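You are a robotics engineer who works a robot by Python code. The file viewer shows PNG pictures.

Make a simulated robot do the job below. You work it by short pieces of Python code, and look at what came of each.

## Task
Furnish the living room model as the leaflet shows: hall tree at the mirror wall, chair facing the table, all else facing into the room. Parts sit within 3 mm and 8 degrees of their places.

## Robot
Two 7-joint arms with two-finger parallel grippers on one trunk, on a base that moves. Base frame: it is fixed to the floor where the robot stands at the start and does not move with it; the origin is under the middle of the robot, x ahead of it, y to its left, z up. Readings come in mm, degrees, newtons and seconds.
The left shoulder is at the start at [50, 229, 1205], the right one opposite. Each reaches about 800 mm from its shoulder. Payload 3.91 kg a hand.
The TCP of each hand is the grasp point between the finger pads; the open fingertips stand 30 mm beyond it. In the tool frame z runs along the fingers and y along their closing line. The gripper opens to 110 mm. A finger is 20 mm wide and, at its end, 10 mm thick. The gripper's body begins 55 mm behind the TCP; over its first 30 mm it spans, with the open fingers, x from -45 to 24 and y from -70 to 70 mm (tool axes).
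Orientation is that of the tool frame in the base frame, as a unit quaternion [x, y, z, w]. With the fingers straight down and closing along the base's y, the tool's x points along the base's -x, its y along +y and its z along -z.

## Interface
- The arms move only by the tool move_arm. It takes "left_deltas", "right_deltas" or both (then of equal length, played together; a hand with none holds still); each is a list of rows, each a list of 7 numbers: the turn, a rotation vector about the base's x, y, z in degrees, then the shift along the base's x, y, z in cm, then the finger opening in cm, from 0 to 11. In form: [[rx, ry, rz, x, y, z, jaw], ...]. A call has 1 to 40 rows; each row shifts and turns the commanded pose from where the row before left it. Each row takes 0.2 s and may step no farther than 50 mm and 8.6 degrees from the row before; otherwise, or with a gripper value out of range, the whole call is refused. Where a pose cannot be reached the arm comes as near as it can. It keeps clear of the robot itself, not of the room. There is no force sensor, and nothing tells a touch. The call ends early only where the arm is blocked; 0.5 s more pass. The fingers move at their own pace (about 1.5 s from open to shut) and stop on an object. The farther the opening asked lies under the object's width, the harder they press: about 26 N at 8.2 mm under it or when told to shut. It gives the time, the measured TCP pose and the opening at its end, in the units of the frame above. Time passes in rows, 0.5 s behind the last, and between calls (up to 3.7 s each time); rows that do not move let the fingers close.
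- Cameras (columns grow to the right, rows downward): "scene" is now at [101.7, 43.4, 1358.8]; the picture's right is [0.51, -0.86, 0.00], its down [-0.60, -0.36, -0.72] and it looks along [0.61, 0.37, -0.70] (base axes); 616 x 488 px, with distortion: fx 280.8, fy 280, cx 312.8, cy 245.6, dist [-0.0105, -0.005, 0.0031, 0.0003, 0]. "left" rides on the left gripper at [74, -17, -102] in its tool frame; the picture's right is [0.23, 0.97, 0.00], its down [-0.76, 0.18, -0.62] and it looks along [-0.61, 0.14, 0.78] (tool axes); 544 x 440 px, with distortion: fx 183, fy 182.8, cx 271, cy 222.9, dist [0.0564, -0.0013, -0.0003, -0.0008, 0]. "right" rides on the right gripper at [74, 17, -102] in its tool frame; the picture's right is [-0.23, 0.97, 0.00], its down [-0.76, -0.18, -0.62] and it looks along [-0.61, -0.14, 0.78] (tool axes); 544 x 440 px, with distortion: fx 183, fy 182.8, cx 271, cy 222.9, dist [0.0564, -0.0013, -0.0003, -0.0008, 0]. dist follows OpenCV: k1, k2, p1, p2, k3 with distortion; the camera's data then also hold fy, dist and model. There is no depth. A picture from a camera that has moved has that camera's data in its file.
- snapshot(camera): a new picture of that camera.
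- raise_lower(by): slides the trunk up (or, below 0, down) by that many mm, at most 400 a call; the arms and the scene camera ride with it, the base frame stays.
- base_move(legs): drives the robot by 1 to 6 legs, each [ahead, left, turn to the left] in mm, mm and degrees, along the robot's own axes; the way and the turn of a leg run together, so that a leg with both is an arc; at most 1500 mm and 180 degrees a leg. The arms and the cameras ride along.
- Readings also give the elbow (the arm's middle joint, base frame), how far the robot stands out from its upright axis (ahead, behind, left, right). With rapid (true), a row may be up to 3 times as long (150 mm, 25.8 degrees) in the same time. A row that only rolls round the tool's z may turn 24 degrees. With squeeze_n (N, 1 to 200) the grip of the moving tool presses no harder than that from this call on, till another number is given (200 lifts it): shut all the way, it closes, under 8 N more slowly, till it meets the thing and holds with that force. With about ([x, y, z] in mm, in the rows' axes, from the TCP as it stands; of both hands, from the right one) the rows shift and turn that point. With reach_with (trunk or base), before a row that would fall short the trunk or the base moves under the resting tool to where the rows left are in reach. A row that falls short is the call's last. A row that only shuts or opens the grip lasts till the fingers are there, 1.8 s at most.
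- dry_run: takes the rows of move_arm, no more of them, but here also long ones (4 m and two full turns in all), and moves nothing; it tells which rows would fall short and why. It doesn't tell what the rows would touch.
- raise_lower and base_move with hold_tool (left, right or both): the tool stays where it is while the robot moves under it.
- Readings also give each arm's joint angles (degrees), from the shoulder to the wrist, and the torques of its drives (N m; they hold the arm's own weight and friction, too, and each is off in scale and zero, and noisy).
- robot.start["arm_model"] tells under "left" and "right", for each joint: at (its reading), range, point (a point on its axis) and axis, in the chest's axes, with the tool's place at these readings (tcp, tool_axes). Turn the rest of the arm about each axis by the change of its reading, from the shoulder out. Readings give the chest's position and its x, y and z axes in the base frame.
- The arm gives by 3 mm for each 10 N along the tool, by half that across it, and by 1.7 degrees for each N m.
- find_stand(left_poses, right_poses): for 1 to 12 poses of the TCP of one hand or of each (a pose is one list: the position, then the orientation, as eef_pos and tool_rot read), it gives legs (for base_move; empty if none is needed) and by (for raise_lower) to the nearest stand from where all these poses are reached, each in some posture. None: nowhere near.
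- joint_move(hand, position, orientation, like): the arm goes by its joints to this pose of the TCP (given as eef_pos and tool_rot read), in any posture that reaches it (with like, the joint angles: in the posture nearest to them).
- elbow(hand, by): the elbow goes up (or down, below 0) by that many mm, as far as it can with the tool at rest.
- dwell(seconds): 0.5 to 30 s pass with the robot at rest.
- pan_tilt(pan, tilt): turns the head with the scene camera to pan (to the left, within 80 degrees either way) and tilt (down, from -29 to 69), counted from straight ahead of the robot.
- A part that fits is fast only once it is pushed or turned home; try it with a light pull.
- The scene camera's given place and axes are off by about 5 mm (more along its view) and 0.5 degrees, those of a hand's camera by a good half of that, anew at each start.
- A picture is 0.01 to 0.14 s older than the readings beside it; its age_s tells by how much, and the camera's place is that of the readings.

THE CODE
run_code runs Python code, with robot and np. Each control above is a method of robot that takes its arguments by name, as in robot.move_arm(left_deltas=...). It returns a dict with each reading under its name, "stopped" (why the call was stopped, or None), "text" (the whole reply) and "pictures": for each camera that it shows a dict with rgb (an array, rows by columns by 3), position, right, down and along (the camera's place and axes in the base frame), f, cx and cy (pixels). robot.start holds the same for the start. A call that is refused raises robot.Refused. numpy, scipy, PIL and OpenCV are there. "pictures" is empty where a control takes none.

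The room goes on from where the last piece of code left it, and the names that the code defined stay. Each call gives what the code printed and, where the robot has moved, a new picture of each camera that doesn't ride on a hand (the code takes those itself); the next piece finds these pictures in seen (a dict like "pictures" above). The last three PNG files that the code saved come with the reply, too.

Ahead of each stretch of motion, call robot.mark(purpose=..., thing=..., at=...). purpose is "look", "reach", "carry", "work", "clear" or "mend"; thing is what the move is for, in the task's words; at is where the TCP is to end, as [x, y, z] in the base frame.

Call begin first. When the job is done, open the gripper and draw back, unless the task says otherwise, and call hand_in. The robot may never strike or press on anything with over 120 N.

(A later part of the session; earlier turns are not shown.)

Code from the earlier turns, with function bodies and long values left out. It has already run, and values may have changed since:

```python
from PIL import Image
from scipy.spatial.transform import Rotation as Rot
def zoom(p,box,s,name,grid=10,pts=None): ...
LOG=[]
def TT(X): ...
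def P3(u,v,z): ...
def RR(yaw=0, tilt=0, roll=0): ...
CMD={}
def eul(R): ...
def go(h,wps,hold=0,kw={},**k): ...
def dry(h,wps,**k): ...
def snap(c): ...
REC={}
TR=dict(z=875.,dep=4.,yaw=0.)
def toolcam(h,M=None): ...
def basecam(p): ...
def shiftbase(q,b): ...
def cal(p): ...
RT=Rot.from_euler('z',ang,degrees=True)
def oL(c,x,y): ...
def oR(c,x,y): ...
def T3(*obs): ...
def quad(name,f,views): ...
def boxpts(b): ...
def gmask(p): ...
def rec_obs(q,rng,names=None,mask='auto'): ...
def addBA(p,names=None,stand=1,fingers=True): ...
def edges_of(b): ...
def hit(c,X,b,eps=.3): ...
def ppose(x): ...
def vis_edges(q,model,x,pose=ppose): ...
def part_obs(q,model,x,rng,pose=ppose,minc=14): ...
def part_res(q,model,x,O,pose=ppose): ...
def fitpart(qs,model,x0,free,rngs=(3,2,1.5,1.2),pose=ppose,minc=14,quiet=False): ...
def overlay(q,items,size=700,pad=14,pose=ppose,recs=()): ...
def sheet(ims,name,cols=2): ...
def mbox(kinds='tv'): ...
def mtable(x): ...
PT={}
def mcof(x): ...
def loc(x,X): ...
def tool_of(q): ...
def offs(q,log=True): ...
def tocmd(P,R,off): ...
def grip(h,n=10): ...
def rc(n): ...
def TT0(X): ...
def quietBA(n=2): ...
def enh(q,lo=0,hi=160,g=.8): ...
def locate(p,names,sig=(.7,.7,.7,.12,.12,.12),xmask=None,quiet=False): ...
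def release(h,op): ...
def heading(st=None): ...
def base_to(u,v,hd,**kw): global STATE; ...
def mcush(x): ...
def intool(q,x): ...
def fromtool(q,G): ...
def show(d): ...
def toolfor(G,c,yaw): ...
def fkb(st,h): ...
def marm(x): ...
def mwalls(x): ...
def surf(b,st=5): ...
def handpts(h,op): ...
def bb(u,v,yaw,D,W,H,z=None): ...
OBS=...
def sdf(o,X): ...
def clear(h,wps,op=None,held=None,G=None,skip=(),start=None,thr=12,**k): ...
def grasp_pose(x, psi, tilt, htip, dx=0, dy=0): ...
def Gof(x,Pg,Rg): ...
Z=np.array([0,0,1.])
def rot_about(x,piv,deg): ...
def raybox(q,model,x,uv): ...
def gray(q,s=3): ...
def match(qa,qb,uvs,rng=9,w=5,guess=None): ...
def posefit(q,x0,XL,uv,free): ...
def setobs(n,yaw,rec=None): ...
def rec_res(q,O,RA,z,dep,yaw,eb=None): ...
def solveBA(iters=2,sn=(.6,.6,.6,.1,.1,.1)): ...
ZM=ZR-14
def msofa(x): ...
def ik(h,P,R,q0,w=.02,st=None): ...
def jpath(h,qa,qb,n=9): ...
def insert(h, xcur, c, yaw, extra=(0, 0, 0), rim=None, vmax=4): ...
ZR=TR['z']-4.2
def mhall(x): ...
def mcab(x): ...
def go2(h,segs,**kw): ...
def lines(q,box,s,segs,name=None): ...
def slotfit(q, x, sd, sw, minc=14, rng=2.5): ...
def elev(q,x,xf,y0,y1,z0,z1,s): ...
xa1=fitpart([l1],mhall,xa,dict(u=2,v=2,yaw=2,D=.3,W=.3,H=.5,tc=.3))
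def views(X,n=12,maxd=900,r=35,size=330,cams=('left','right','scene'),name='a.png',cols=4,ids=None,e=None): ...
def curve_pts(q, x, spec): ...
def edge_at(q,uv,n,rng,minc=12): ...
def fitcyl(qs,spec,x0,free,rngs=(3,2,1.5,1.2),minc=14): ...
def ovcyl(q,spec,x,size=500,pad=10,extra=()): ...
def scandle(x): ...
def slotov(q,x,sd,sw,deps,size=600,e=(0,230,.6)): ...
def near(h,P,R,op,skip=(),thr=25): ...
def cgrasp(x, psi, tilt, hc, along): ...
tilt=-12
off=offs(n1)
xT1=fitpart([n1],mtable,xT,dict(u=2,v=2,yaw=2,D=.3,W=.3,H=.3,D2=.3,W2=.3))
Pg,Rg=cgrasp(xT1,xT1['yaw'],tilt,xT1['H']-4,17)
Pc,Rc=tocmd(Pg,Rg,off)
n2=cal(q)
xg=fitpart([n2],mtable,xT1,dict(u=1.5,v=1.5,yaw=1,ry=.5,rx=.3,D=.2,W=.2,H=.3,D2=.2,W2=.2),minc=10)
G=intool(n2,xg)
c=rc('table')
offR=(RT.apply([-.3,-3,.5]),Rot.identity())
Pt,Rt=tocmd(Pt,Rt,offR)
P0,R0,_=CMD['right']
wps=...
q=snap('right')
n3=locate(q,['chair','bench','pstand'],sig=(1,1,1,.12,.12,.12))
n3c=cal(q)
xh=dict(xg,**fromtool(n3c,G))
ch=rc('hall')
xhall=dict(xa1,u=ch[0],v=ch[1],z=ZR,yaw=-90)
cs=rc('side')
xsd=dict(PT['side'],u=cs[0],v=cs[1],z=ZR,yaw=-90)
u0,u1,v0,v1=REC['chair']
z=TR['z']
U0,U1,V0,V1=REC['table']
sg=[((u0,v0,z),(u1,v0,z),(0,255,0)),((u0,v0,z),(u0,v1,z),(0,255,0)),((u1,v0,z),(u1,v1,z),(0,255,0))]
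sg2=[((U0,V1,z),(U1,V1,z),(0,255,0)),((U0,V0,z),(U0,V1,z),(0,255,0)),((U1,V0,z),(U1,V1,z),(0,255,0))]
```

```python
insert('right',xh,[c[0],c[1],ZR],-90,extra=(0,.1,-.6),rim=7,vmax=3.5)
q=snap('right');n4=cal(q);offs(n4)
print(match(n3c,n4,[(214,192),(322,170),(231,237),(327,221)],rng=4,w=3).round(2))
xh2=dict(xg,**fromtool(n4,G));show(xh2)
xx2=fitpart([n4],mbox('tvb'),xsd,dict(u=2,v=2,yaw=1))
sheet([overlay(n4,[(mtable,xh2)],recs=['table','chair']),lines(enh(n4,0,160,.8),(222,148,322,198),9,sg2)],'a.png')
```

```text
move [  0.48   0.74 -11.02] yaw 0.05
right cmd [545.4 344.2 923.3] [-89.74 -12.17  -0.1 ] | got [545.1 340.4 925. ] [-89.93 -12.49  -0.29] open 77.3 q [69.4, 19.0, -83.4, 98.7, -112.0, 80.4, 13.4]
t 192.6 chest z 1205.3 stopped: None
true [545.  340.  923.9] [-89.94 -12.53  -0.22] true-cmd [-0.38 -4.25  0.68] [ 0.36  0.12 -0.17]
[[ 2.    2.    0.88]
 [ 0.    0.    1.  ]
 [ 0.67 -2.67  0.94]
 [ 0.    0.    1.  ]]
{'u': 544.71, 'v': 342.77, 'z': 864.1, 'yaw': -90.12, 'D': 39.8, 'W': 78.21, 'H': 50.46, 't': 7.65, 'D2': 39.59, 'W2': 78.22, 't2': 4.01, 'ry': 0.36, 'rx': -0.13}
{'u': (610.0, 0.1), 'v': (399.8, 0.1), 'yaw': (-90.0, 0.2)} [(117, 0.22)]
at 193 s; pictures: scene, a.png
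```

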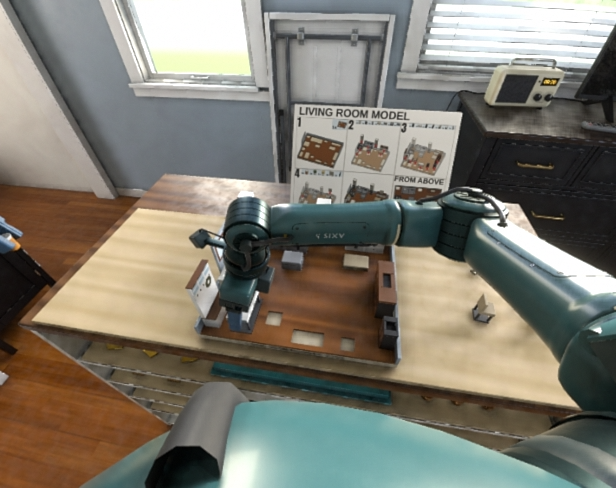

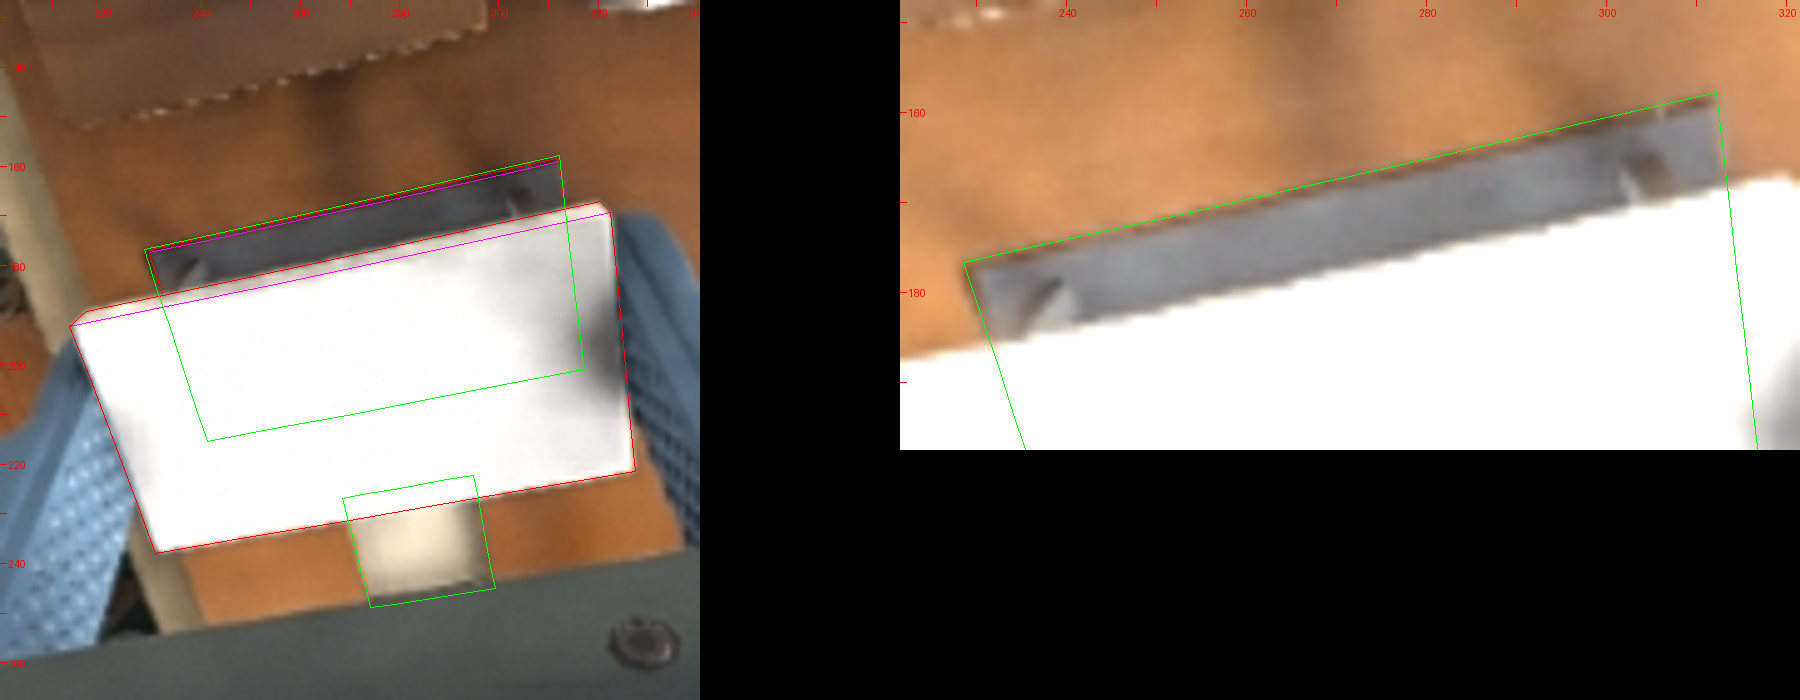

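```python
setobs('table',-90)
def mchair(x):
    D,W=x['D'],x['W']
    return [((-x['D2']/2,x['D2']/2,-x['W2']/2,x['W2']/2,0,4),'tb'),((-D/2,D/2,-W/2,W/2,x['Hs']-x['ts'],x['Hs']),'tbv'),((-D/2,-D/2+x['tb'],-W/2,W/2,x['Hs'],x['H']),'Tv')]
qs=[cal(LOG[i]) for i in(14,64,62,12,15,72)]
print(T3((qs[0],(286,30)),(qs[1],(19,271))),T3((qs[0],(336,21)),(qs[1],(8,248))))
x0=dict(u=623,v=-119,z=ZM,yaw=-98,D=27.5,W=27.5,D2=27.5,W2=27.5,Hs=33,ts=5,tb=5,H=58)
sheet([overlay(enh(q,0,255,1.2),[(mchair,x0)],size=500) for q in qs[:6]],'a.png',3)
```

```text
[ 617.4 -101.4  916.4] 20.9
   [ 630.5 -113.5  901.5] 19.4
[ 617.4 -101.4  916.4] [ 630.5 -113.5  901.5]
at 193 s; pictures: a.png
```

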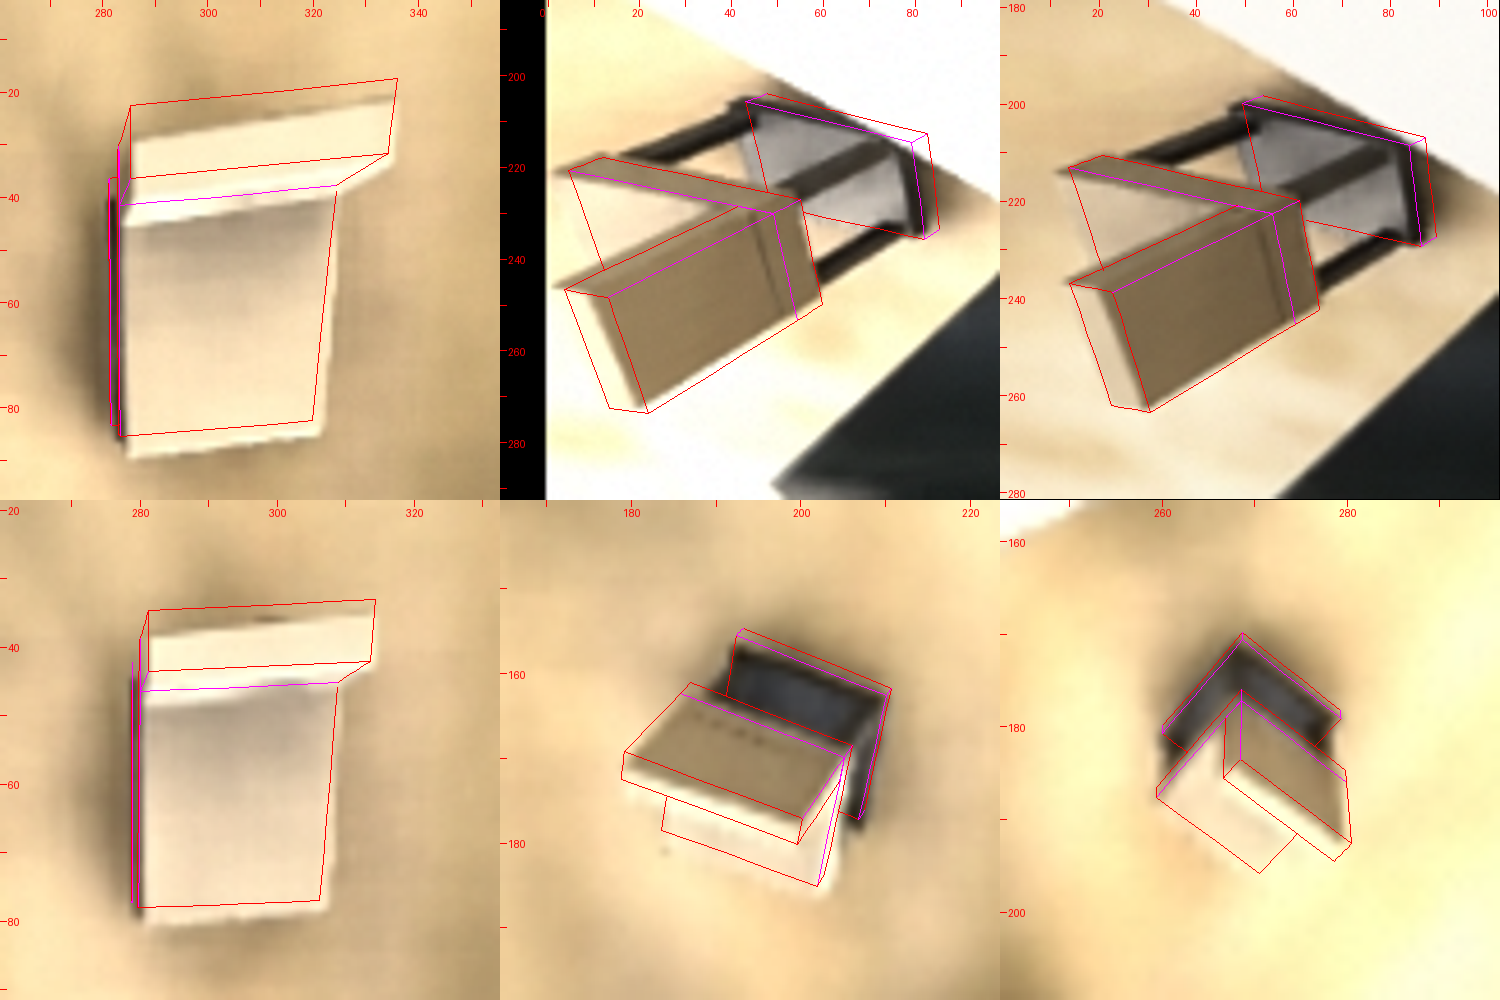

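```python
x0.update(v=-121.5,u=623.2,Hs=34,ts=7,yaw=-97)
xC=fitpart(qs,mchair,x0,dict(u=2,v=2,yaw=2,D=1,W=1,D2=1,W2=1,Hs=2,ts=2,tb=1,H=2),minc=10)
sheet([overlay(enh(q,0,255,1.2),[(mchair,xC)],size=500) for q in qs[:6]],'a.png',3)
PT['chair']=xC;OBS['chair'].update({k:xC[k] for k in 'u v yaw D W H'.split()})
Pg,Rg=grasp_pose(xC,xC['yaw']-90,0,xC['H']-19,dx=-xC['D']/2+xC['tb']/2);Ph=Pg+32*Z;print(TT(Pg),eul(Rg))
c=rc('chair');xp=dict(xC,u=c[0],v=c[1],z=ZR,yaw=90);Pp,Rp=grasp_pose(xp,0,0,xC['H']-19,dx=-xC['D']/2+xC['tb']/2)
print(near('right',Pp,Rp,20,thr=45))
P0,R0,_=CMD['right'];offR=(RT.apply([-.3,-3.6,.5]),Rot.identity());Phc=tocmd(Ph,Rg,offR)[0]
wps=[(P0+40*Z+RT.apply([0,-6,0]),R0,92),(P3(560,200,1005),RR(-105,-8),40),(P3(600,0,1000),RR(-155,0),30),(Phc+18*Z,Rg,30),(Phc,Rg,30)]
clear('right',wps,start=[P0,R0,92],thr=30,rad=20,v0=.3)
r=dry('right',wps+[(Pg,Rg,20),(Pg+80*Z,Rg,20),(P3(580,100,1000),RR(-90),20),(Pp+40*Z,Rp,20),(Pp,Rp,20)],rad=20)
```

```text
{'u': (623.7, 0.0), 'v': (-121.1, 0.0), 'yaw': (-95.9, 0.2), 'D': (27.7, 0.1), 'W': (27.8, 0.1), 'D2': (28.1, 0.3), 'W2': (25.5, 0.2), 'Hs': (33.1, 0.3), 'ts': (7.3, 0.3), 'tb': (4.1, 0.1), 'H': (57.6, 0.1)} [(163, 0.17), (151, 0.62), (168, 0.18), (122, 0.21), (67, 0.37), (52, 0.27)]
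[ 624.9 -109.3  918.8] [174.05  -0.     0.  ]
{('finger', 'floor'): 34.4, ('finger', 'table'): 26.0}
18 rows; near: {('finger', 'floor'): (27.3, 1), ('finger', 'side'): (25.5, 1), ('finger', 'table'): (5.8, 2), ('finger', 'hallseat'): (29.5, 1), ('finger', 'chair'): (12.8, 18)}
16 every row is in reach
at 193 s; pictures: scene, a.png
```

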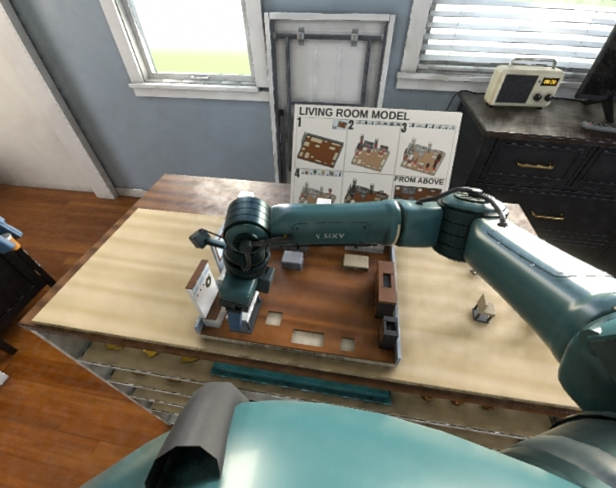

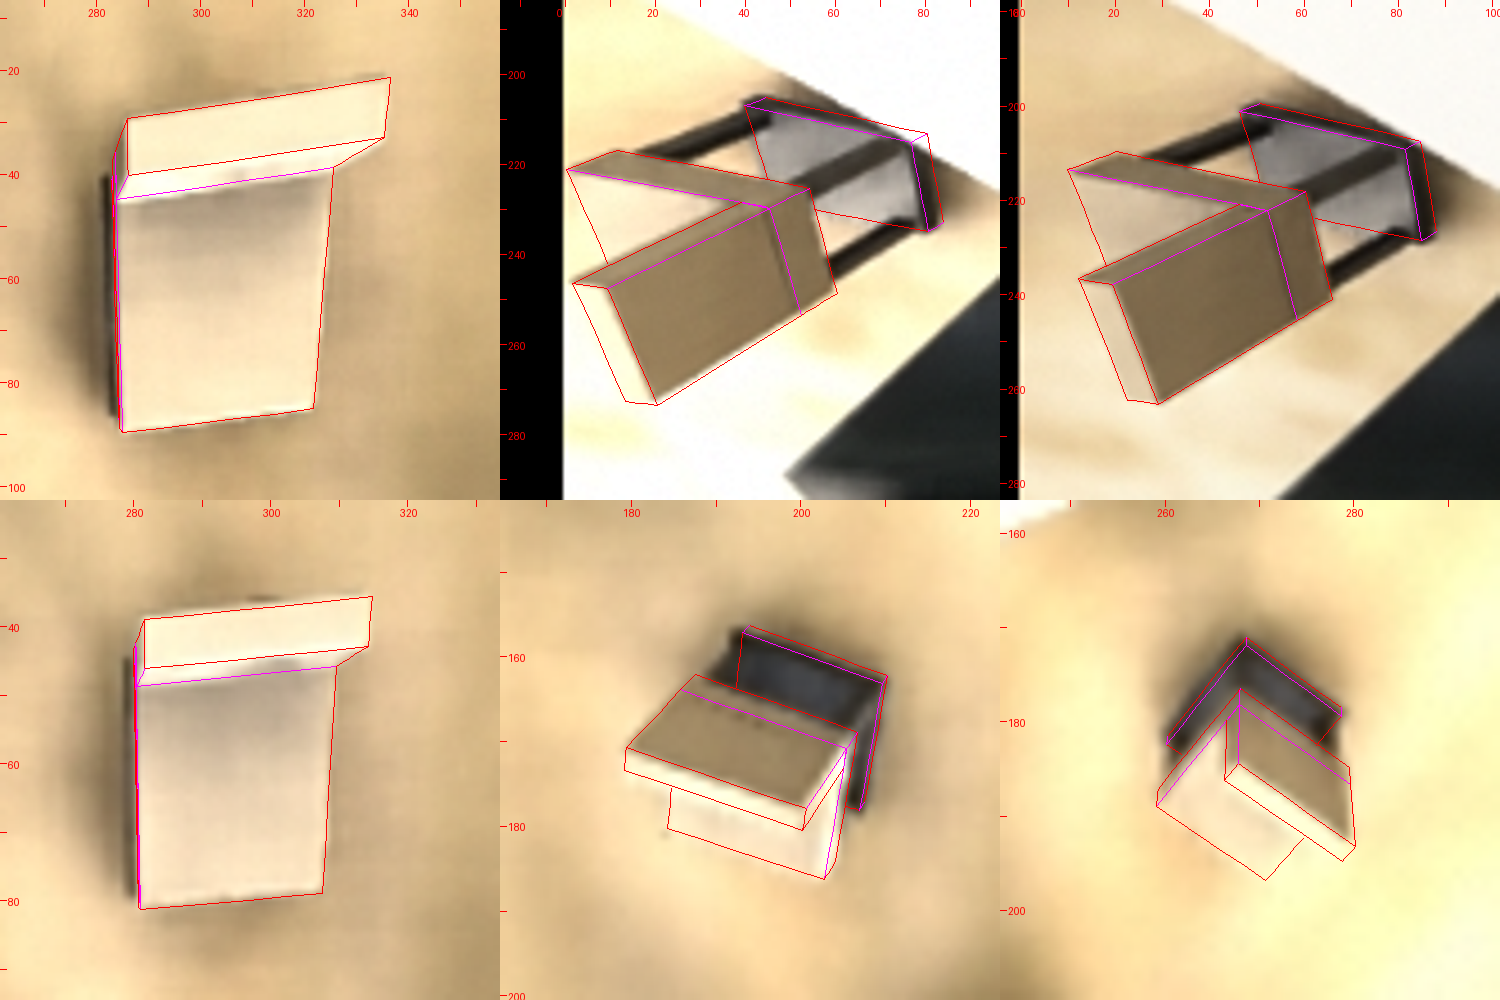

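```python
xC['W2']=xC['W'];xC['D2']=xC['D']
wps=[(P0+46*Z+RT.apply([0,-6,0]),R0,92),(P3(555,250,1000),RR(-97,-10),92),(P3(600,0,1002),RR(-155,0),26),(Phc+18*Z,Rg,26),(Phc,Rg,26)]
clear('right',wps,start=[P0,R0,92],thr=30,rad=20,v0=.3)
robot.mark(purpose='clear',thing='table',at=list(map(float,P0+46*Z)))
release('right',92)
robot.mark(purpose='reach',thing='chair',at=list(map(float,Pg)))
go('right',wps,rad=20,v0=.3)
q=snap('right');o1=cal(q);off=offs(o1)
xC1=fitpart([o1],mchair,xC,dict(u=2,v=2,yaw=2,D=.2,W=.2,H=.3,tb=.2),minc=10)
sheet([overlay(enh(o1,0,255,1.3),[(mchair,xC1)]),Image.fromarray(q['rgb']).resize((870,704))],'a.png')
```

```text
18 rows; near: {('finger', 'floor'): (27.3, 1), ('finger', 'side'): (25.5, 1), ('finger', 'table'): (5.9, 2), ('finger', 'hallseat'): (29.4, 1), ('finger', 'chair'): (12.8, 18)}
right cmd [545.4 344.2 923.3] [-89.74 -12.17  -0.1 ] | got [545.1 340.4 925. ] [-89.93 -12.49  -0.29] open 92.2 q [69.4, 18.9, -83.4, 98.7, -112.0, 80.4, 13.4]
t 193.2 chest z 1205.3 stopped: None
right cmd [ 625.2 -105.7  950.3] [174.05  -0.     0.  ] | got [ 624.5 -110.3  949.7] [1.7387e+02 1.2000e-01 1.1000e-01] open 26.0 q [60.4, 95.9, -75.4, 121.8, -95.4, 75.9, 58.2]
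t 197.2 chest z 1205.2 stopped: None
true [ 624.6 -109.8  950.1] [1.7392e+02 1.2000e-01 1.0000e-01] true-cmd [-0.6  -4.07 -0.2 ] [-0.09  0.13 -0.14]
{'u': (623.9, 0.2), 'v': (-121.8, 0.1), 'yaw': (-94.9, 0.6), 'D': (27.7, 0.2), 'W': (27.9, 0.2), 'H': (57.6, 0.3), 'tb': (4.0, 0.2)} [(105, 0.32)]
at 197 s; pictures: scene, a.png
```

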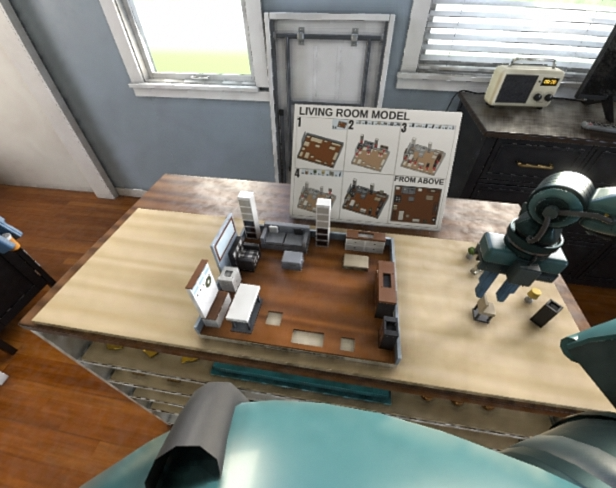

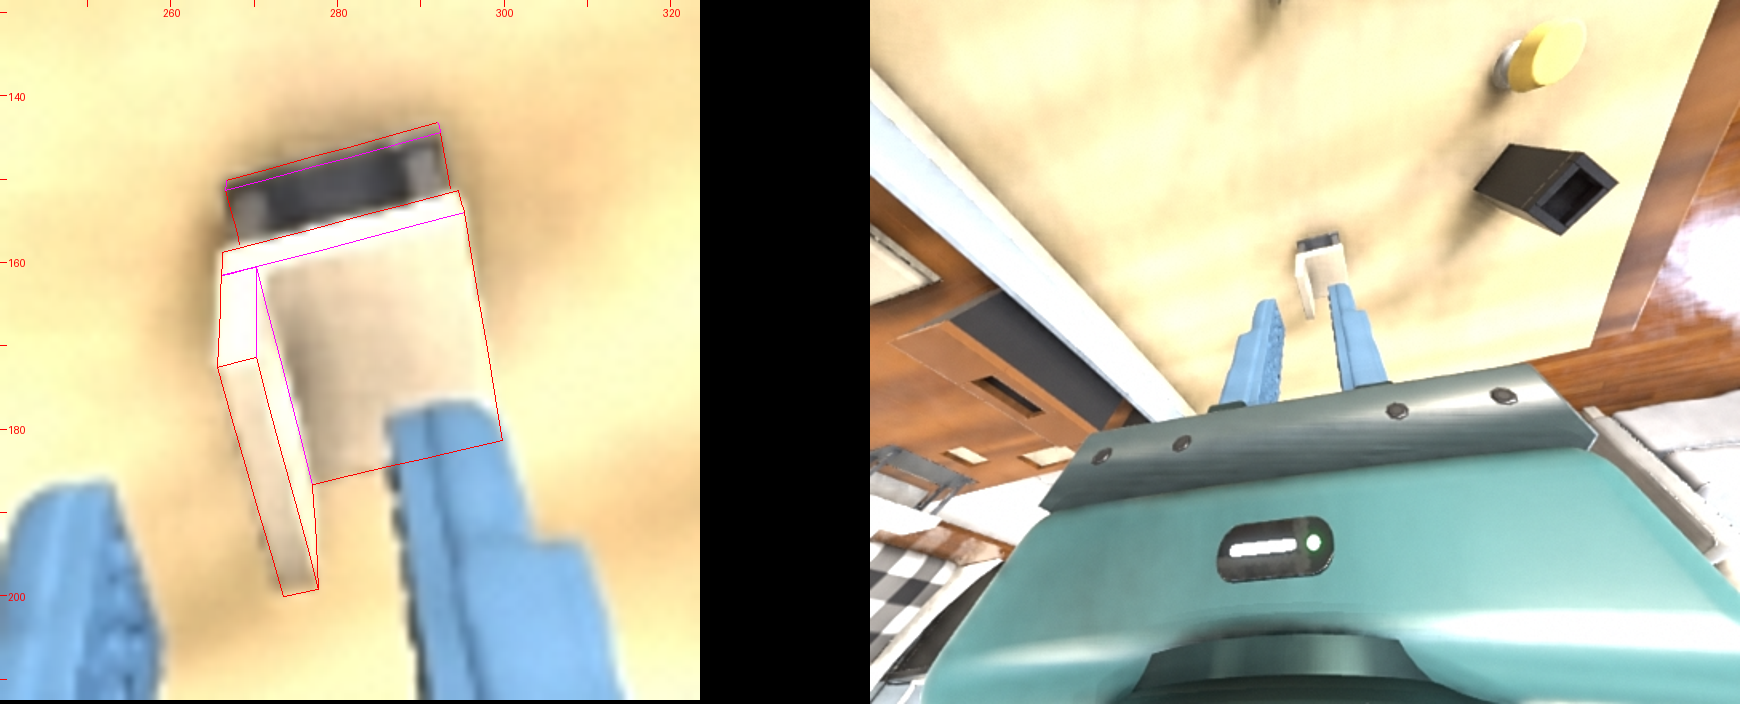

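```python
xC1['yaw']=-95.4
Pg,Rg=grasp_pose(xC1,xC1['yaw']-90,0,xC1['H']-19,dx=-xC1['D']/2+xC1['tb']/2)
Pc,Rc=tocmd(Pg,Rg,off)
robot.mark(purpose='reach',thing='chair',at=list(map(float,Pg)))
go('right',[(Pc,Rc,16)],vmax=18)
grip('right',18)
q=snap('right');o2=cal(q);off2=offs(o2)
xg=fitpart([o2],mchair,xC1,dict(u=1.5,v=1.5,yaw=1,ry=.5,rx=.5,D=.2,W=.2,H=.3),minc=10)
G=intool(o2,xg);print(G[0].round(2),intool(o2,xC1)[0].round(2))
sheet([overlay(enh(o2,0,255,1.3),[(mchair,xg)]),Image.fromarray(q['rgb']).resize((870,704))],'a.png')
c=rc('chair');offR=(RT.apply([-.5,-4,.5]),Rot.identity())
Pt,Rt=toolfor(G,[c[0],c[1],TR['z']+6.5],90);Pt,Rt=tocmd(Pt,Rt,offR);print(TT(Pt),eul(Rt))
P0,R0,_=CMD['right']
wps=[(P0+60*Z,R0,0),(P3(600,-10,1025),RR(-135),0),(P3(570,140,1025),RR(-65),0),(Pt+36*Z+RT.apply([0,-12,0]),Rt,0),(Pt,Rt,0)]
clear('right',wps,op=4,held='chair',G=G,thr=35,rad=30,v0=.15)
r=dry('right',wps,rad=30)
```

```text
right cmd [ 625.6 -105.9  919. ] [ 1.7474e+02 -1.2000e-01 -1.0000e-01] | got [ 625.9 -109.6  919. ] [ 1.7445e+02 -1.1000e-01  1.0000e-02] open 15.8 q [57.1, 94.2, -78.2, 120.3, -99.1, 70.6, 58.6]
t 198.3 chest z 1205.2 stopped: None
right cmd [ 625.6 -105.9  919. ] [ 1.7474e+02 -1.2000e-01 -1.0000e-01] | got [ 625.9 -109.7  919. ] [ 1.7445e+02 -2.3000e-01  2.0000e-02] open 4.1 q [57.1, 94.2, -78.2, 120.3, -99.1, 70.6, 58.6]
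t 199.6 chest z 1205.2 stopped: None
true [ 625.4 -110.3  919. ] [174.51  -0.2   -0.  ] true-cmd [-0.22 -4.41  0.01] [-0.11 -0.07 -0.23]
{'u': (624.2, 0.2), 'v': (-121.6, 0.3), 'yaw': (-95.7, 0.6), 'ry': (0.2, 0.4), 'rx': (-0.3, 0.4), 'D': (27.7, 0.2), 'W': (28.0, 0.2), 'H': (57.6, 0.3)} [(73, 0.19)]
[-0.29 11.35 68.77] [-0.63 11.54 68.77]
[545.2 281.2 943.2] [ 0.19 -0.54  0.2 ]
29 rows; near: {('held', 'mat'): (1.8, 1), ('held', 'tvstand'): (29.4, 15), ('held', 'table'): (16.3, 29), ('held', 'floor'): (6.0, 29), ('finger', 'table'): (29.7, 29)}
28 every row is in reach
at 200 s; pictures: scene, a.png
```

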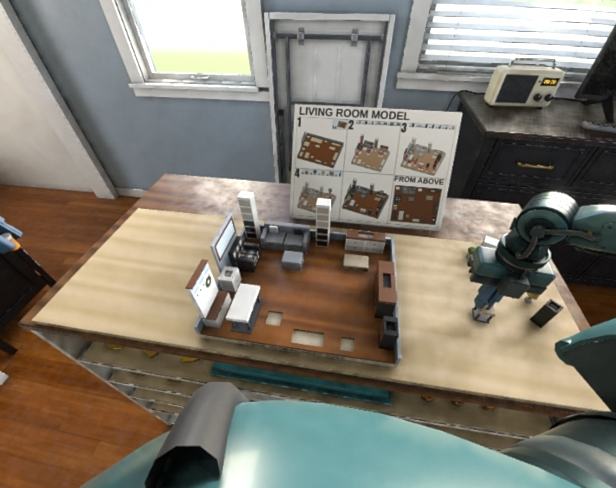

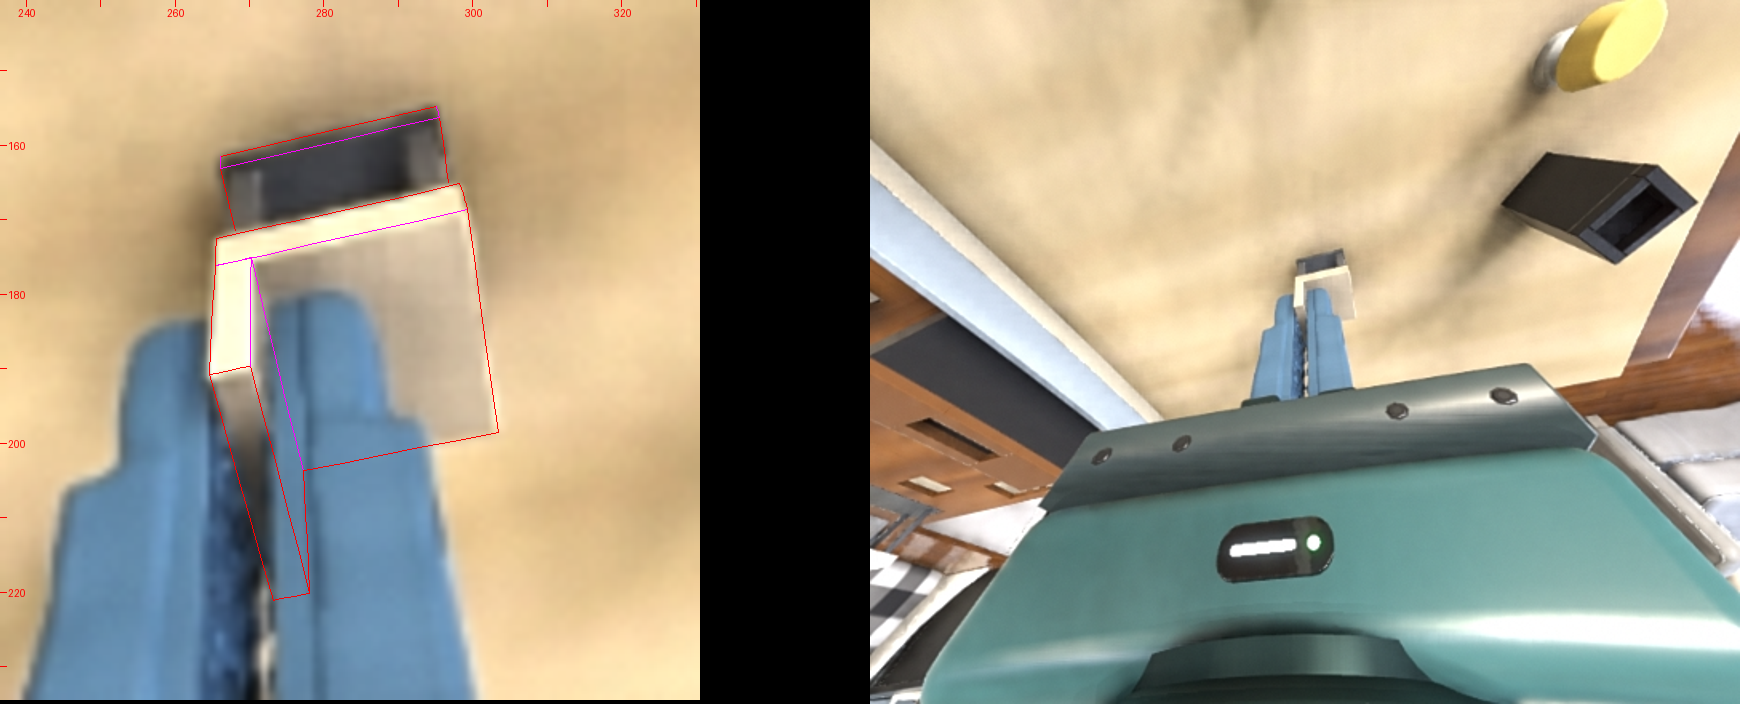

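```python
G=(np.array([-.4,11.5,68.77]),G[1])
Pt,Rt=toolfor(G,[c[0],c[1],TR['z']+6.5],90);Pt,Rt=tocmd(Pt,Rt,offR)
wps=[(P0+50*Z,RR(-180),0),(P3(600,-10,1025),RR(-135),0),(P3(570,140,1025),RR(-65),0),(Pt+36*Z+RT.apply([0,-12,0]),RR(-5),0),(Pt,Rt,0)]
robot.mark(purpose='carry',thing='chair',at=list(map(float,Pt-10*Z)))
go('right',wps,rad=30,v0=.15)
q=snap('right');o3=locate(q,['bench','pstand'],sig=(1,1,1,.12,.12,.12));offs(o3);offs(cal(q))
xh=dict(xg,**fromtool(o3,G));show(xh)
xh1=fitpart([o3],mchair,xh,dict(u=1,v=1,yaw=.7,ry=.5,rx=.5,z=.3),minc=10,rngs=(2,1.5,1.2))
sheet([overlay(o3,[(mchair,xh1)],recs=['chair']),Image.fromarray(q['rgb']).resize((870,704))],'a.png')
```

```text
right cmd [545.1 281.1 943.2] [ 0.19 -0.54  0.2 ] | got [545.2 277.3 944. ] [ 0.1  -0.75  0.45] open 4.1 q [73.2, 23.6, -83.8, 104.6, -104.5, 92.5, -75.2]
t 205.5 chest z 1203.5 stopped: None
loc [ 0.03  0.06  1.7   0.01 -0.03  0.06] 135 0.18
true [546.  277.3 942.6] [ 0.09 -0.74  0.5 ] true-cmd [ 0.89 -3.77 -0.55] [ 0.3   0.2  -0.11]
true [544.9 277.6 943.9] [ 0.15 -0.73  0.49] true-cmd [-0.15 -3.5   0.77] [ 0.29  0.19 -0.05]
{'u': 545.48, 'v': 289.41, 'z': 873.93, 'yaw': 89.89, 'D': 27.72, 'W': 27.99, 'D2': 27.72, 'W2': 27.81, 'Hs': 33.05, 'ts': 7.32, 'tb': 4.04, 'H': 57.56, 'ry': -0.3, 'rx': 0.2}
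{'u': (545.3, 0.2), 'v': (289.3, 0.2), 'yaw': (90.0, 0.4), 'ry': (-0.4, 0.4), 'rx': (0.2, 0.3), 'z': (874.0, 0.3)} [(75, 0.13)]
at 205 s; pictures: scene, a.png
```

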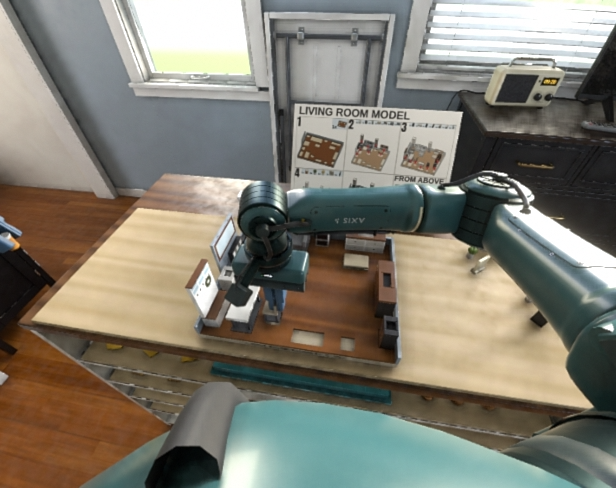

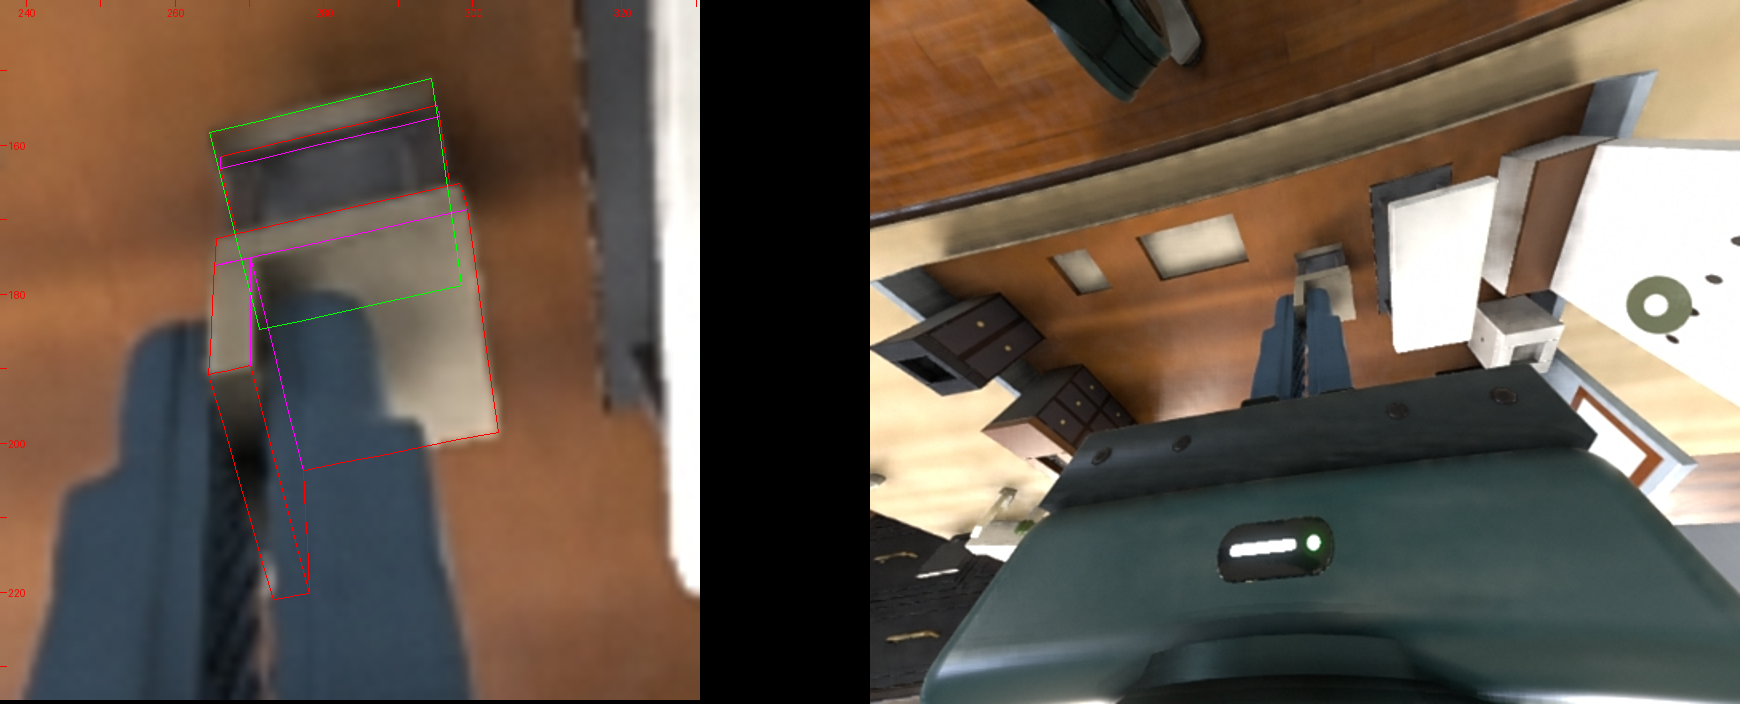

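```python
xi=dict(xh1,u=544.9,v=289.4,z=874.5)
insert('right',xi,[c[0],c[1],ZR],90,extra=(0,0,-.6),rim=7,vmax=3.5)
q=snap('right');o4=locate(q,['bench','pstand'],sig=(.7,.7,.7,.12,.12,.12));offs(o4);offs(cal(q))
print(match(o3,o4,[(266,190),(298,166),(303,198),(267,173)],rng=4,w=3).round(2))
xh2=dict(xg,**fromtool(o4,G));show(xh2)
sheet([overlay(o4,[(mchair,xh2)],recs=['chair']),zoom(enh(o4,0,160,.8),(245,140,325,220),9,'/tmp/t.jpg')],'a.png')
```

```text
move [ -0.59  -0.58 -10.88] yaw 0.04
right cmd [544.5 280.5 932.3] [ 0.24 -0.54  0.2 ] | got [544.5 276.5 932.8] [-0.01 -0.75  0.45] open 4.1 q [72.3, 23.7, -84.6, 104.4, -105.6, 91.5, -75.3]
t 206.8 chest z 1203.5 stopped: None
loc [-0.25 -0.13  1.13  0.04 -0.02  0.  ] 138 0.18
true [545.3 276.6 932.2] [ 0.01 -0.78  0.48] true-cmd [ 0.81 -3.92 -0.08] [ 0.29  0.24 -0.23]
true [544.9 277.  933.2] [ 0.02 -0.74  0.49] true-cmd [ 0.36 -3.52  0.94] [ 0.29  0.2  -0.22]
[[0.   0.   0.95]
 [0.   0.33 0.87]
 [0.   0.   1.  ]
 [0.33 0.   0.97]]
{'u': 544.78, 'v': 288.66, 'z': 863.52, 'yaw': 89.81, 'D': 27.72, 'W': 27.99, 'D2': 27.72, 'W2': 27.81, 'Hs': 33.05, 'ts': 7.32, 'tb': 4.04, 'H': 57.56, 'ry': -0.29, 'rx': 0.24}
at 207 s; pictures: scene, a.png
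```

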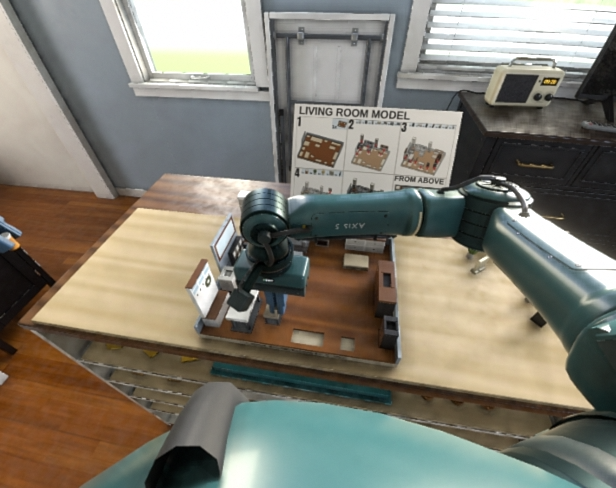

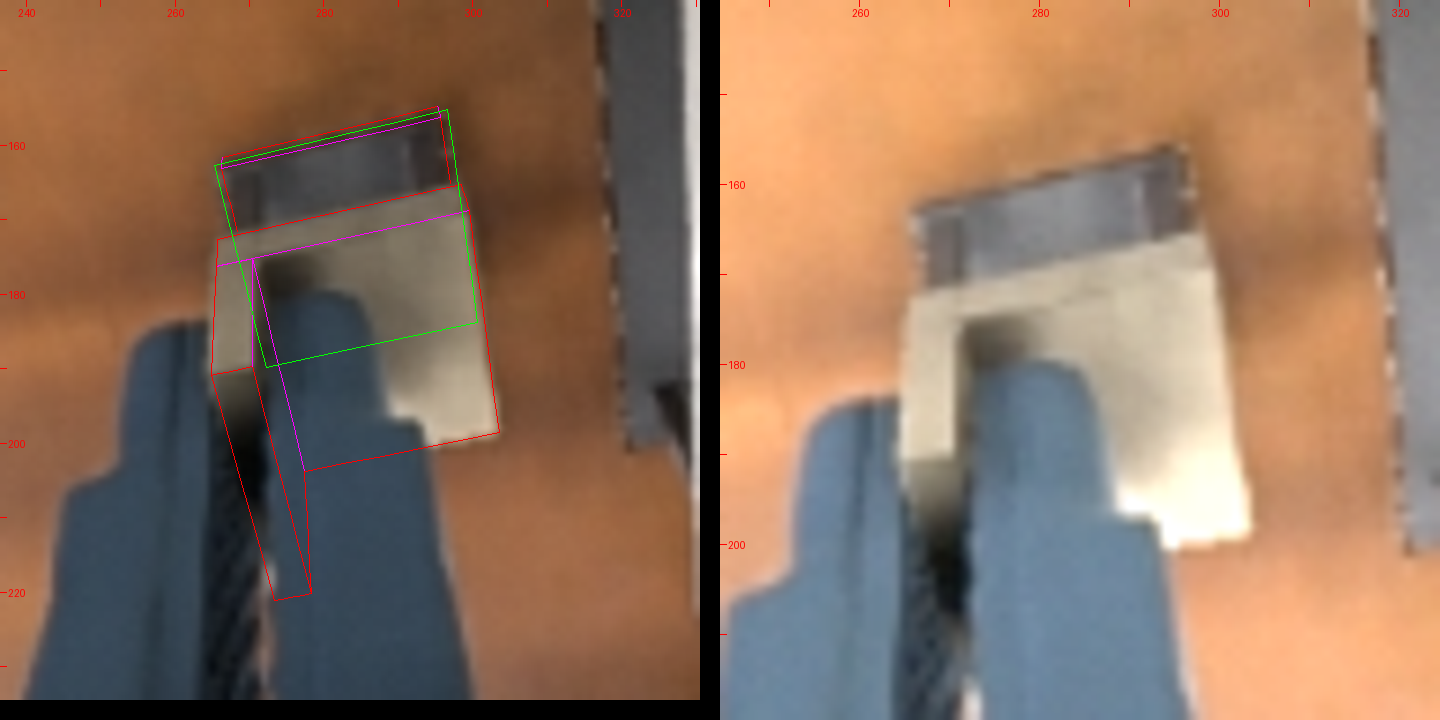

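```python
setobs('chair',90)
views((822,-200,865),n=12,r=50,size=440,cols=4,name='a.png',e=(0,255,1.0))
views((631,-233,880),n=16,r=45,size=440,cols=4,name='b.png',e=(0,160,.6))
```

```text
[(23, np.float64(0.63)), (22, np.float64(0.81)), (12, np.float64(1.27)), (59, np.float64(1.36)), (57, np.float64(1.4)), (11, np.float64(1.5)), (10, np.float64(1.55)), (73, np.float64(2.46)), (25, np.float64(2.46)), (20, np.float64(2.46)), (18, np.float64(2.46)), (16, np.float64(2.46)), (34, np.float64(2.47)), (58, np.float64(2.48)), (63, np.float64(2.48)), (50, np.float64(2.48)), (48, np.float64(2.48)), (35, np.float64(2.48)), (13, np.float64(2.63)), (7, np.float64(2.63)), (3, np.float64(2.63)), (0, np.float64(2.83)), (36, np.float64(3.1)), (5, np.float64(3.14))]
[(29, np.float64(0.6)), (79, np.float64(0.72)), (78, np.float64(0.85)), (14, np.float64(1.13)), (12, np.float64(1.43)), (73, np.float64(1.93)), (25, np.float64(1.94)), (20, np.float64(1.94)), (18, np.float64(1.94)), (16, np.float64(1.94)), (34, np.float64(1.94)), (15, np.float64(1.95)), (58, np.float64(1.95)), (63, np.float64(1.96)), (50, np.float64(1.96)), (48, np.float64(1.96)), (35, np.float64(1.96)), (13, np.float64(2.11)), (7, np.float64(2.11)), (3, np.float64(2.11)), (72, np.float64(2.25)), (33, np.float64(2.25)), (0, np.float64(2.3)), (5, np.float64(2.47)), (1, np.float64(2.69)), (2, np.float64(2.83))]
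at 207 s; pictures: a.png, b.png
```

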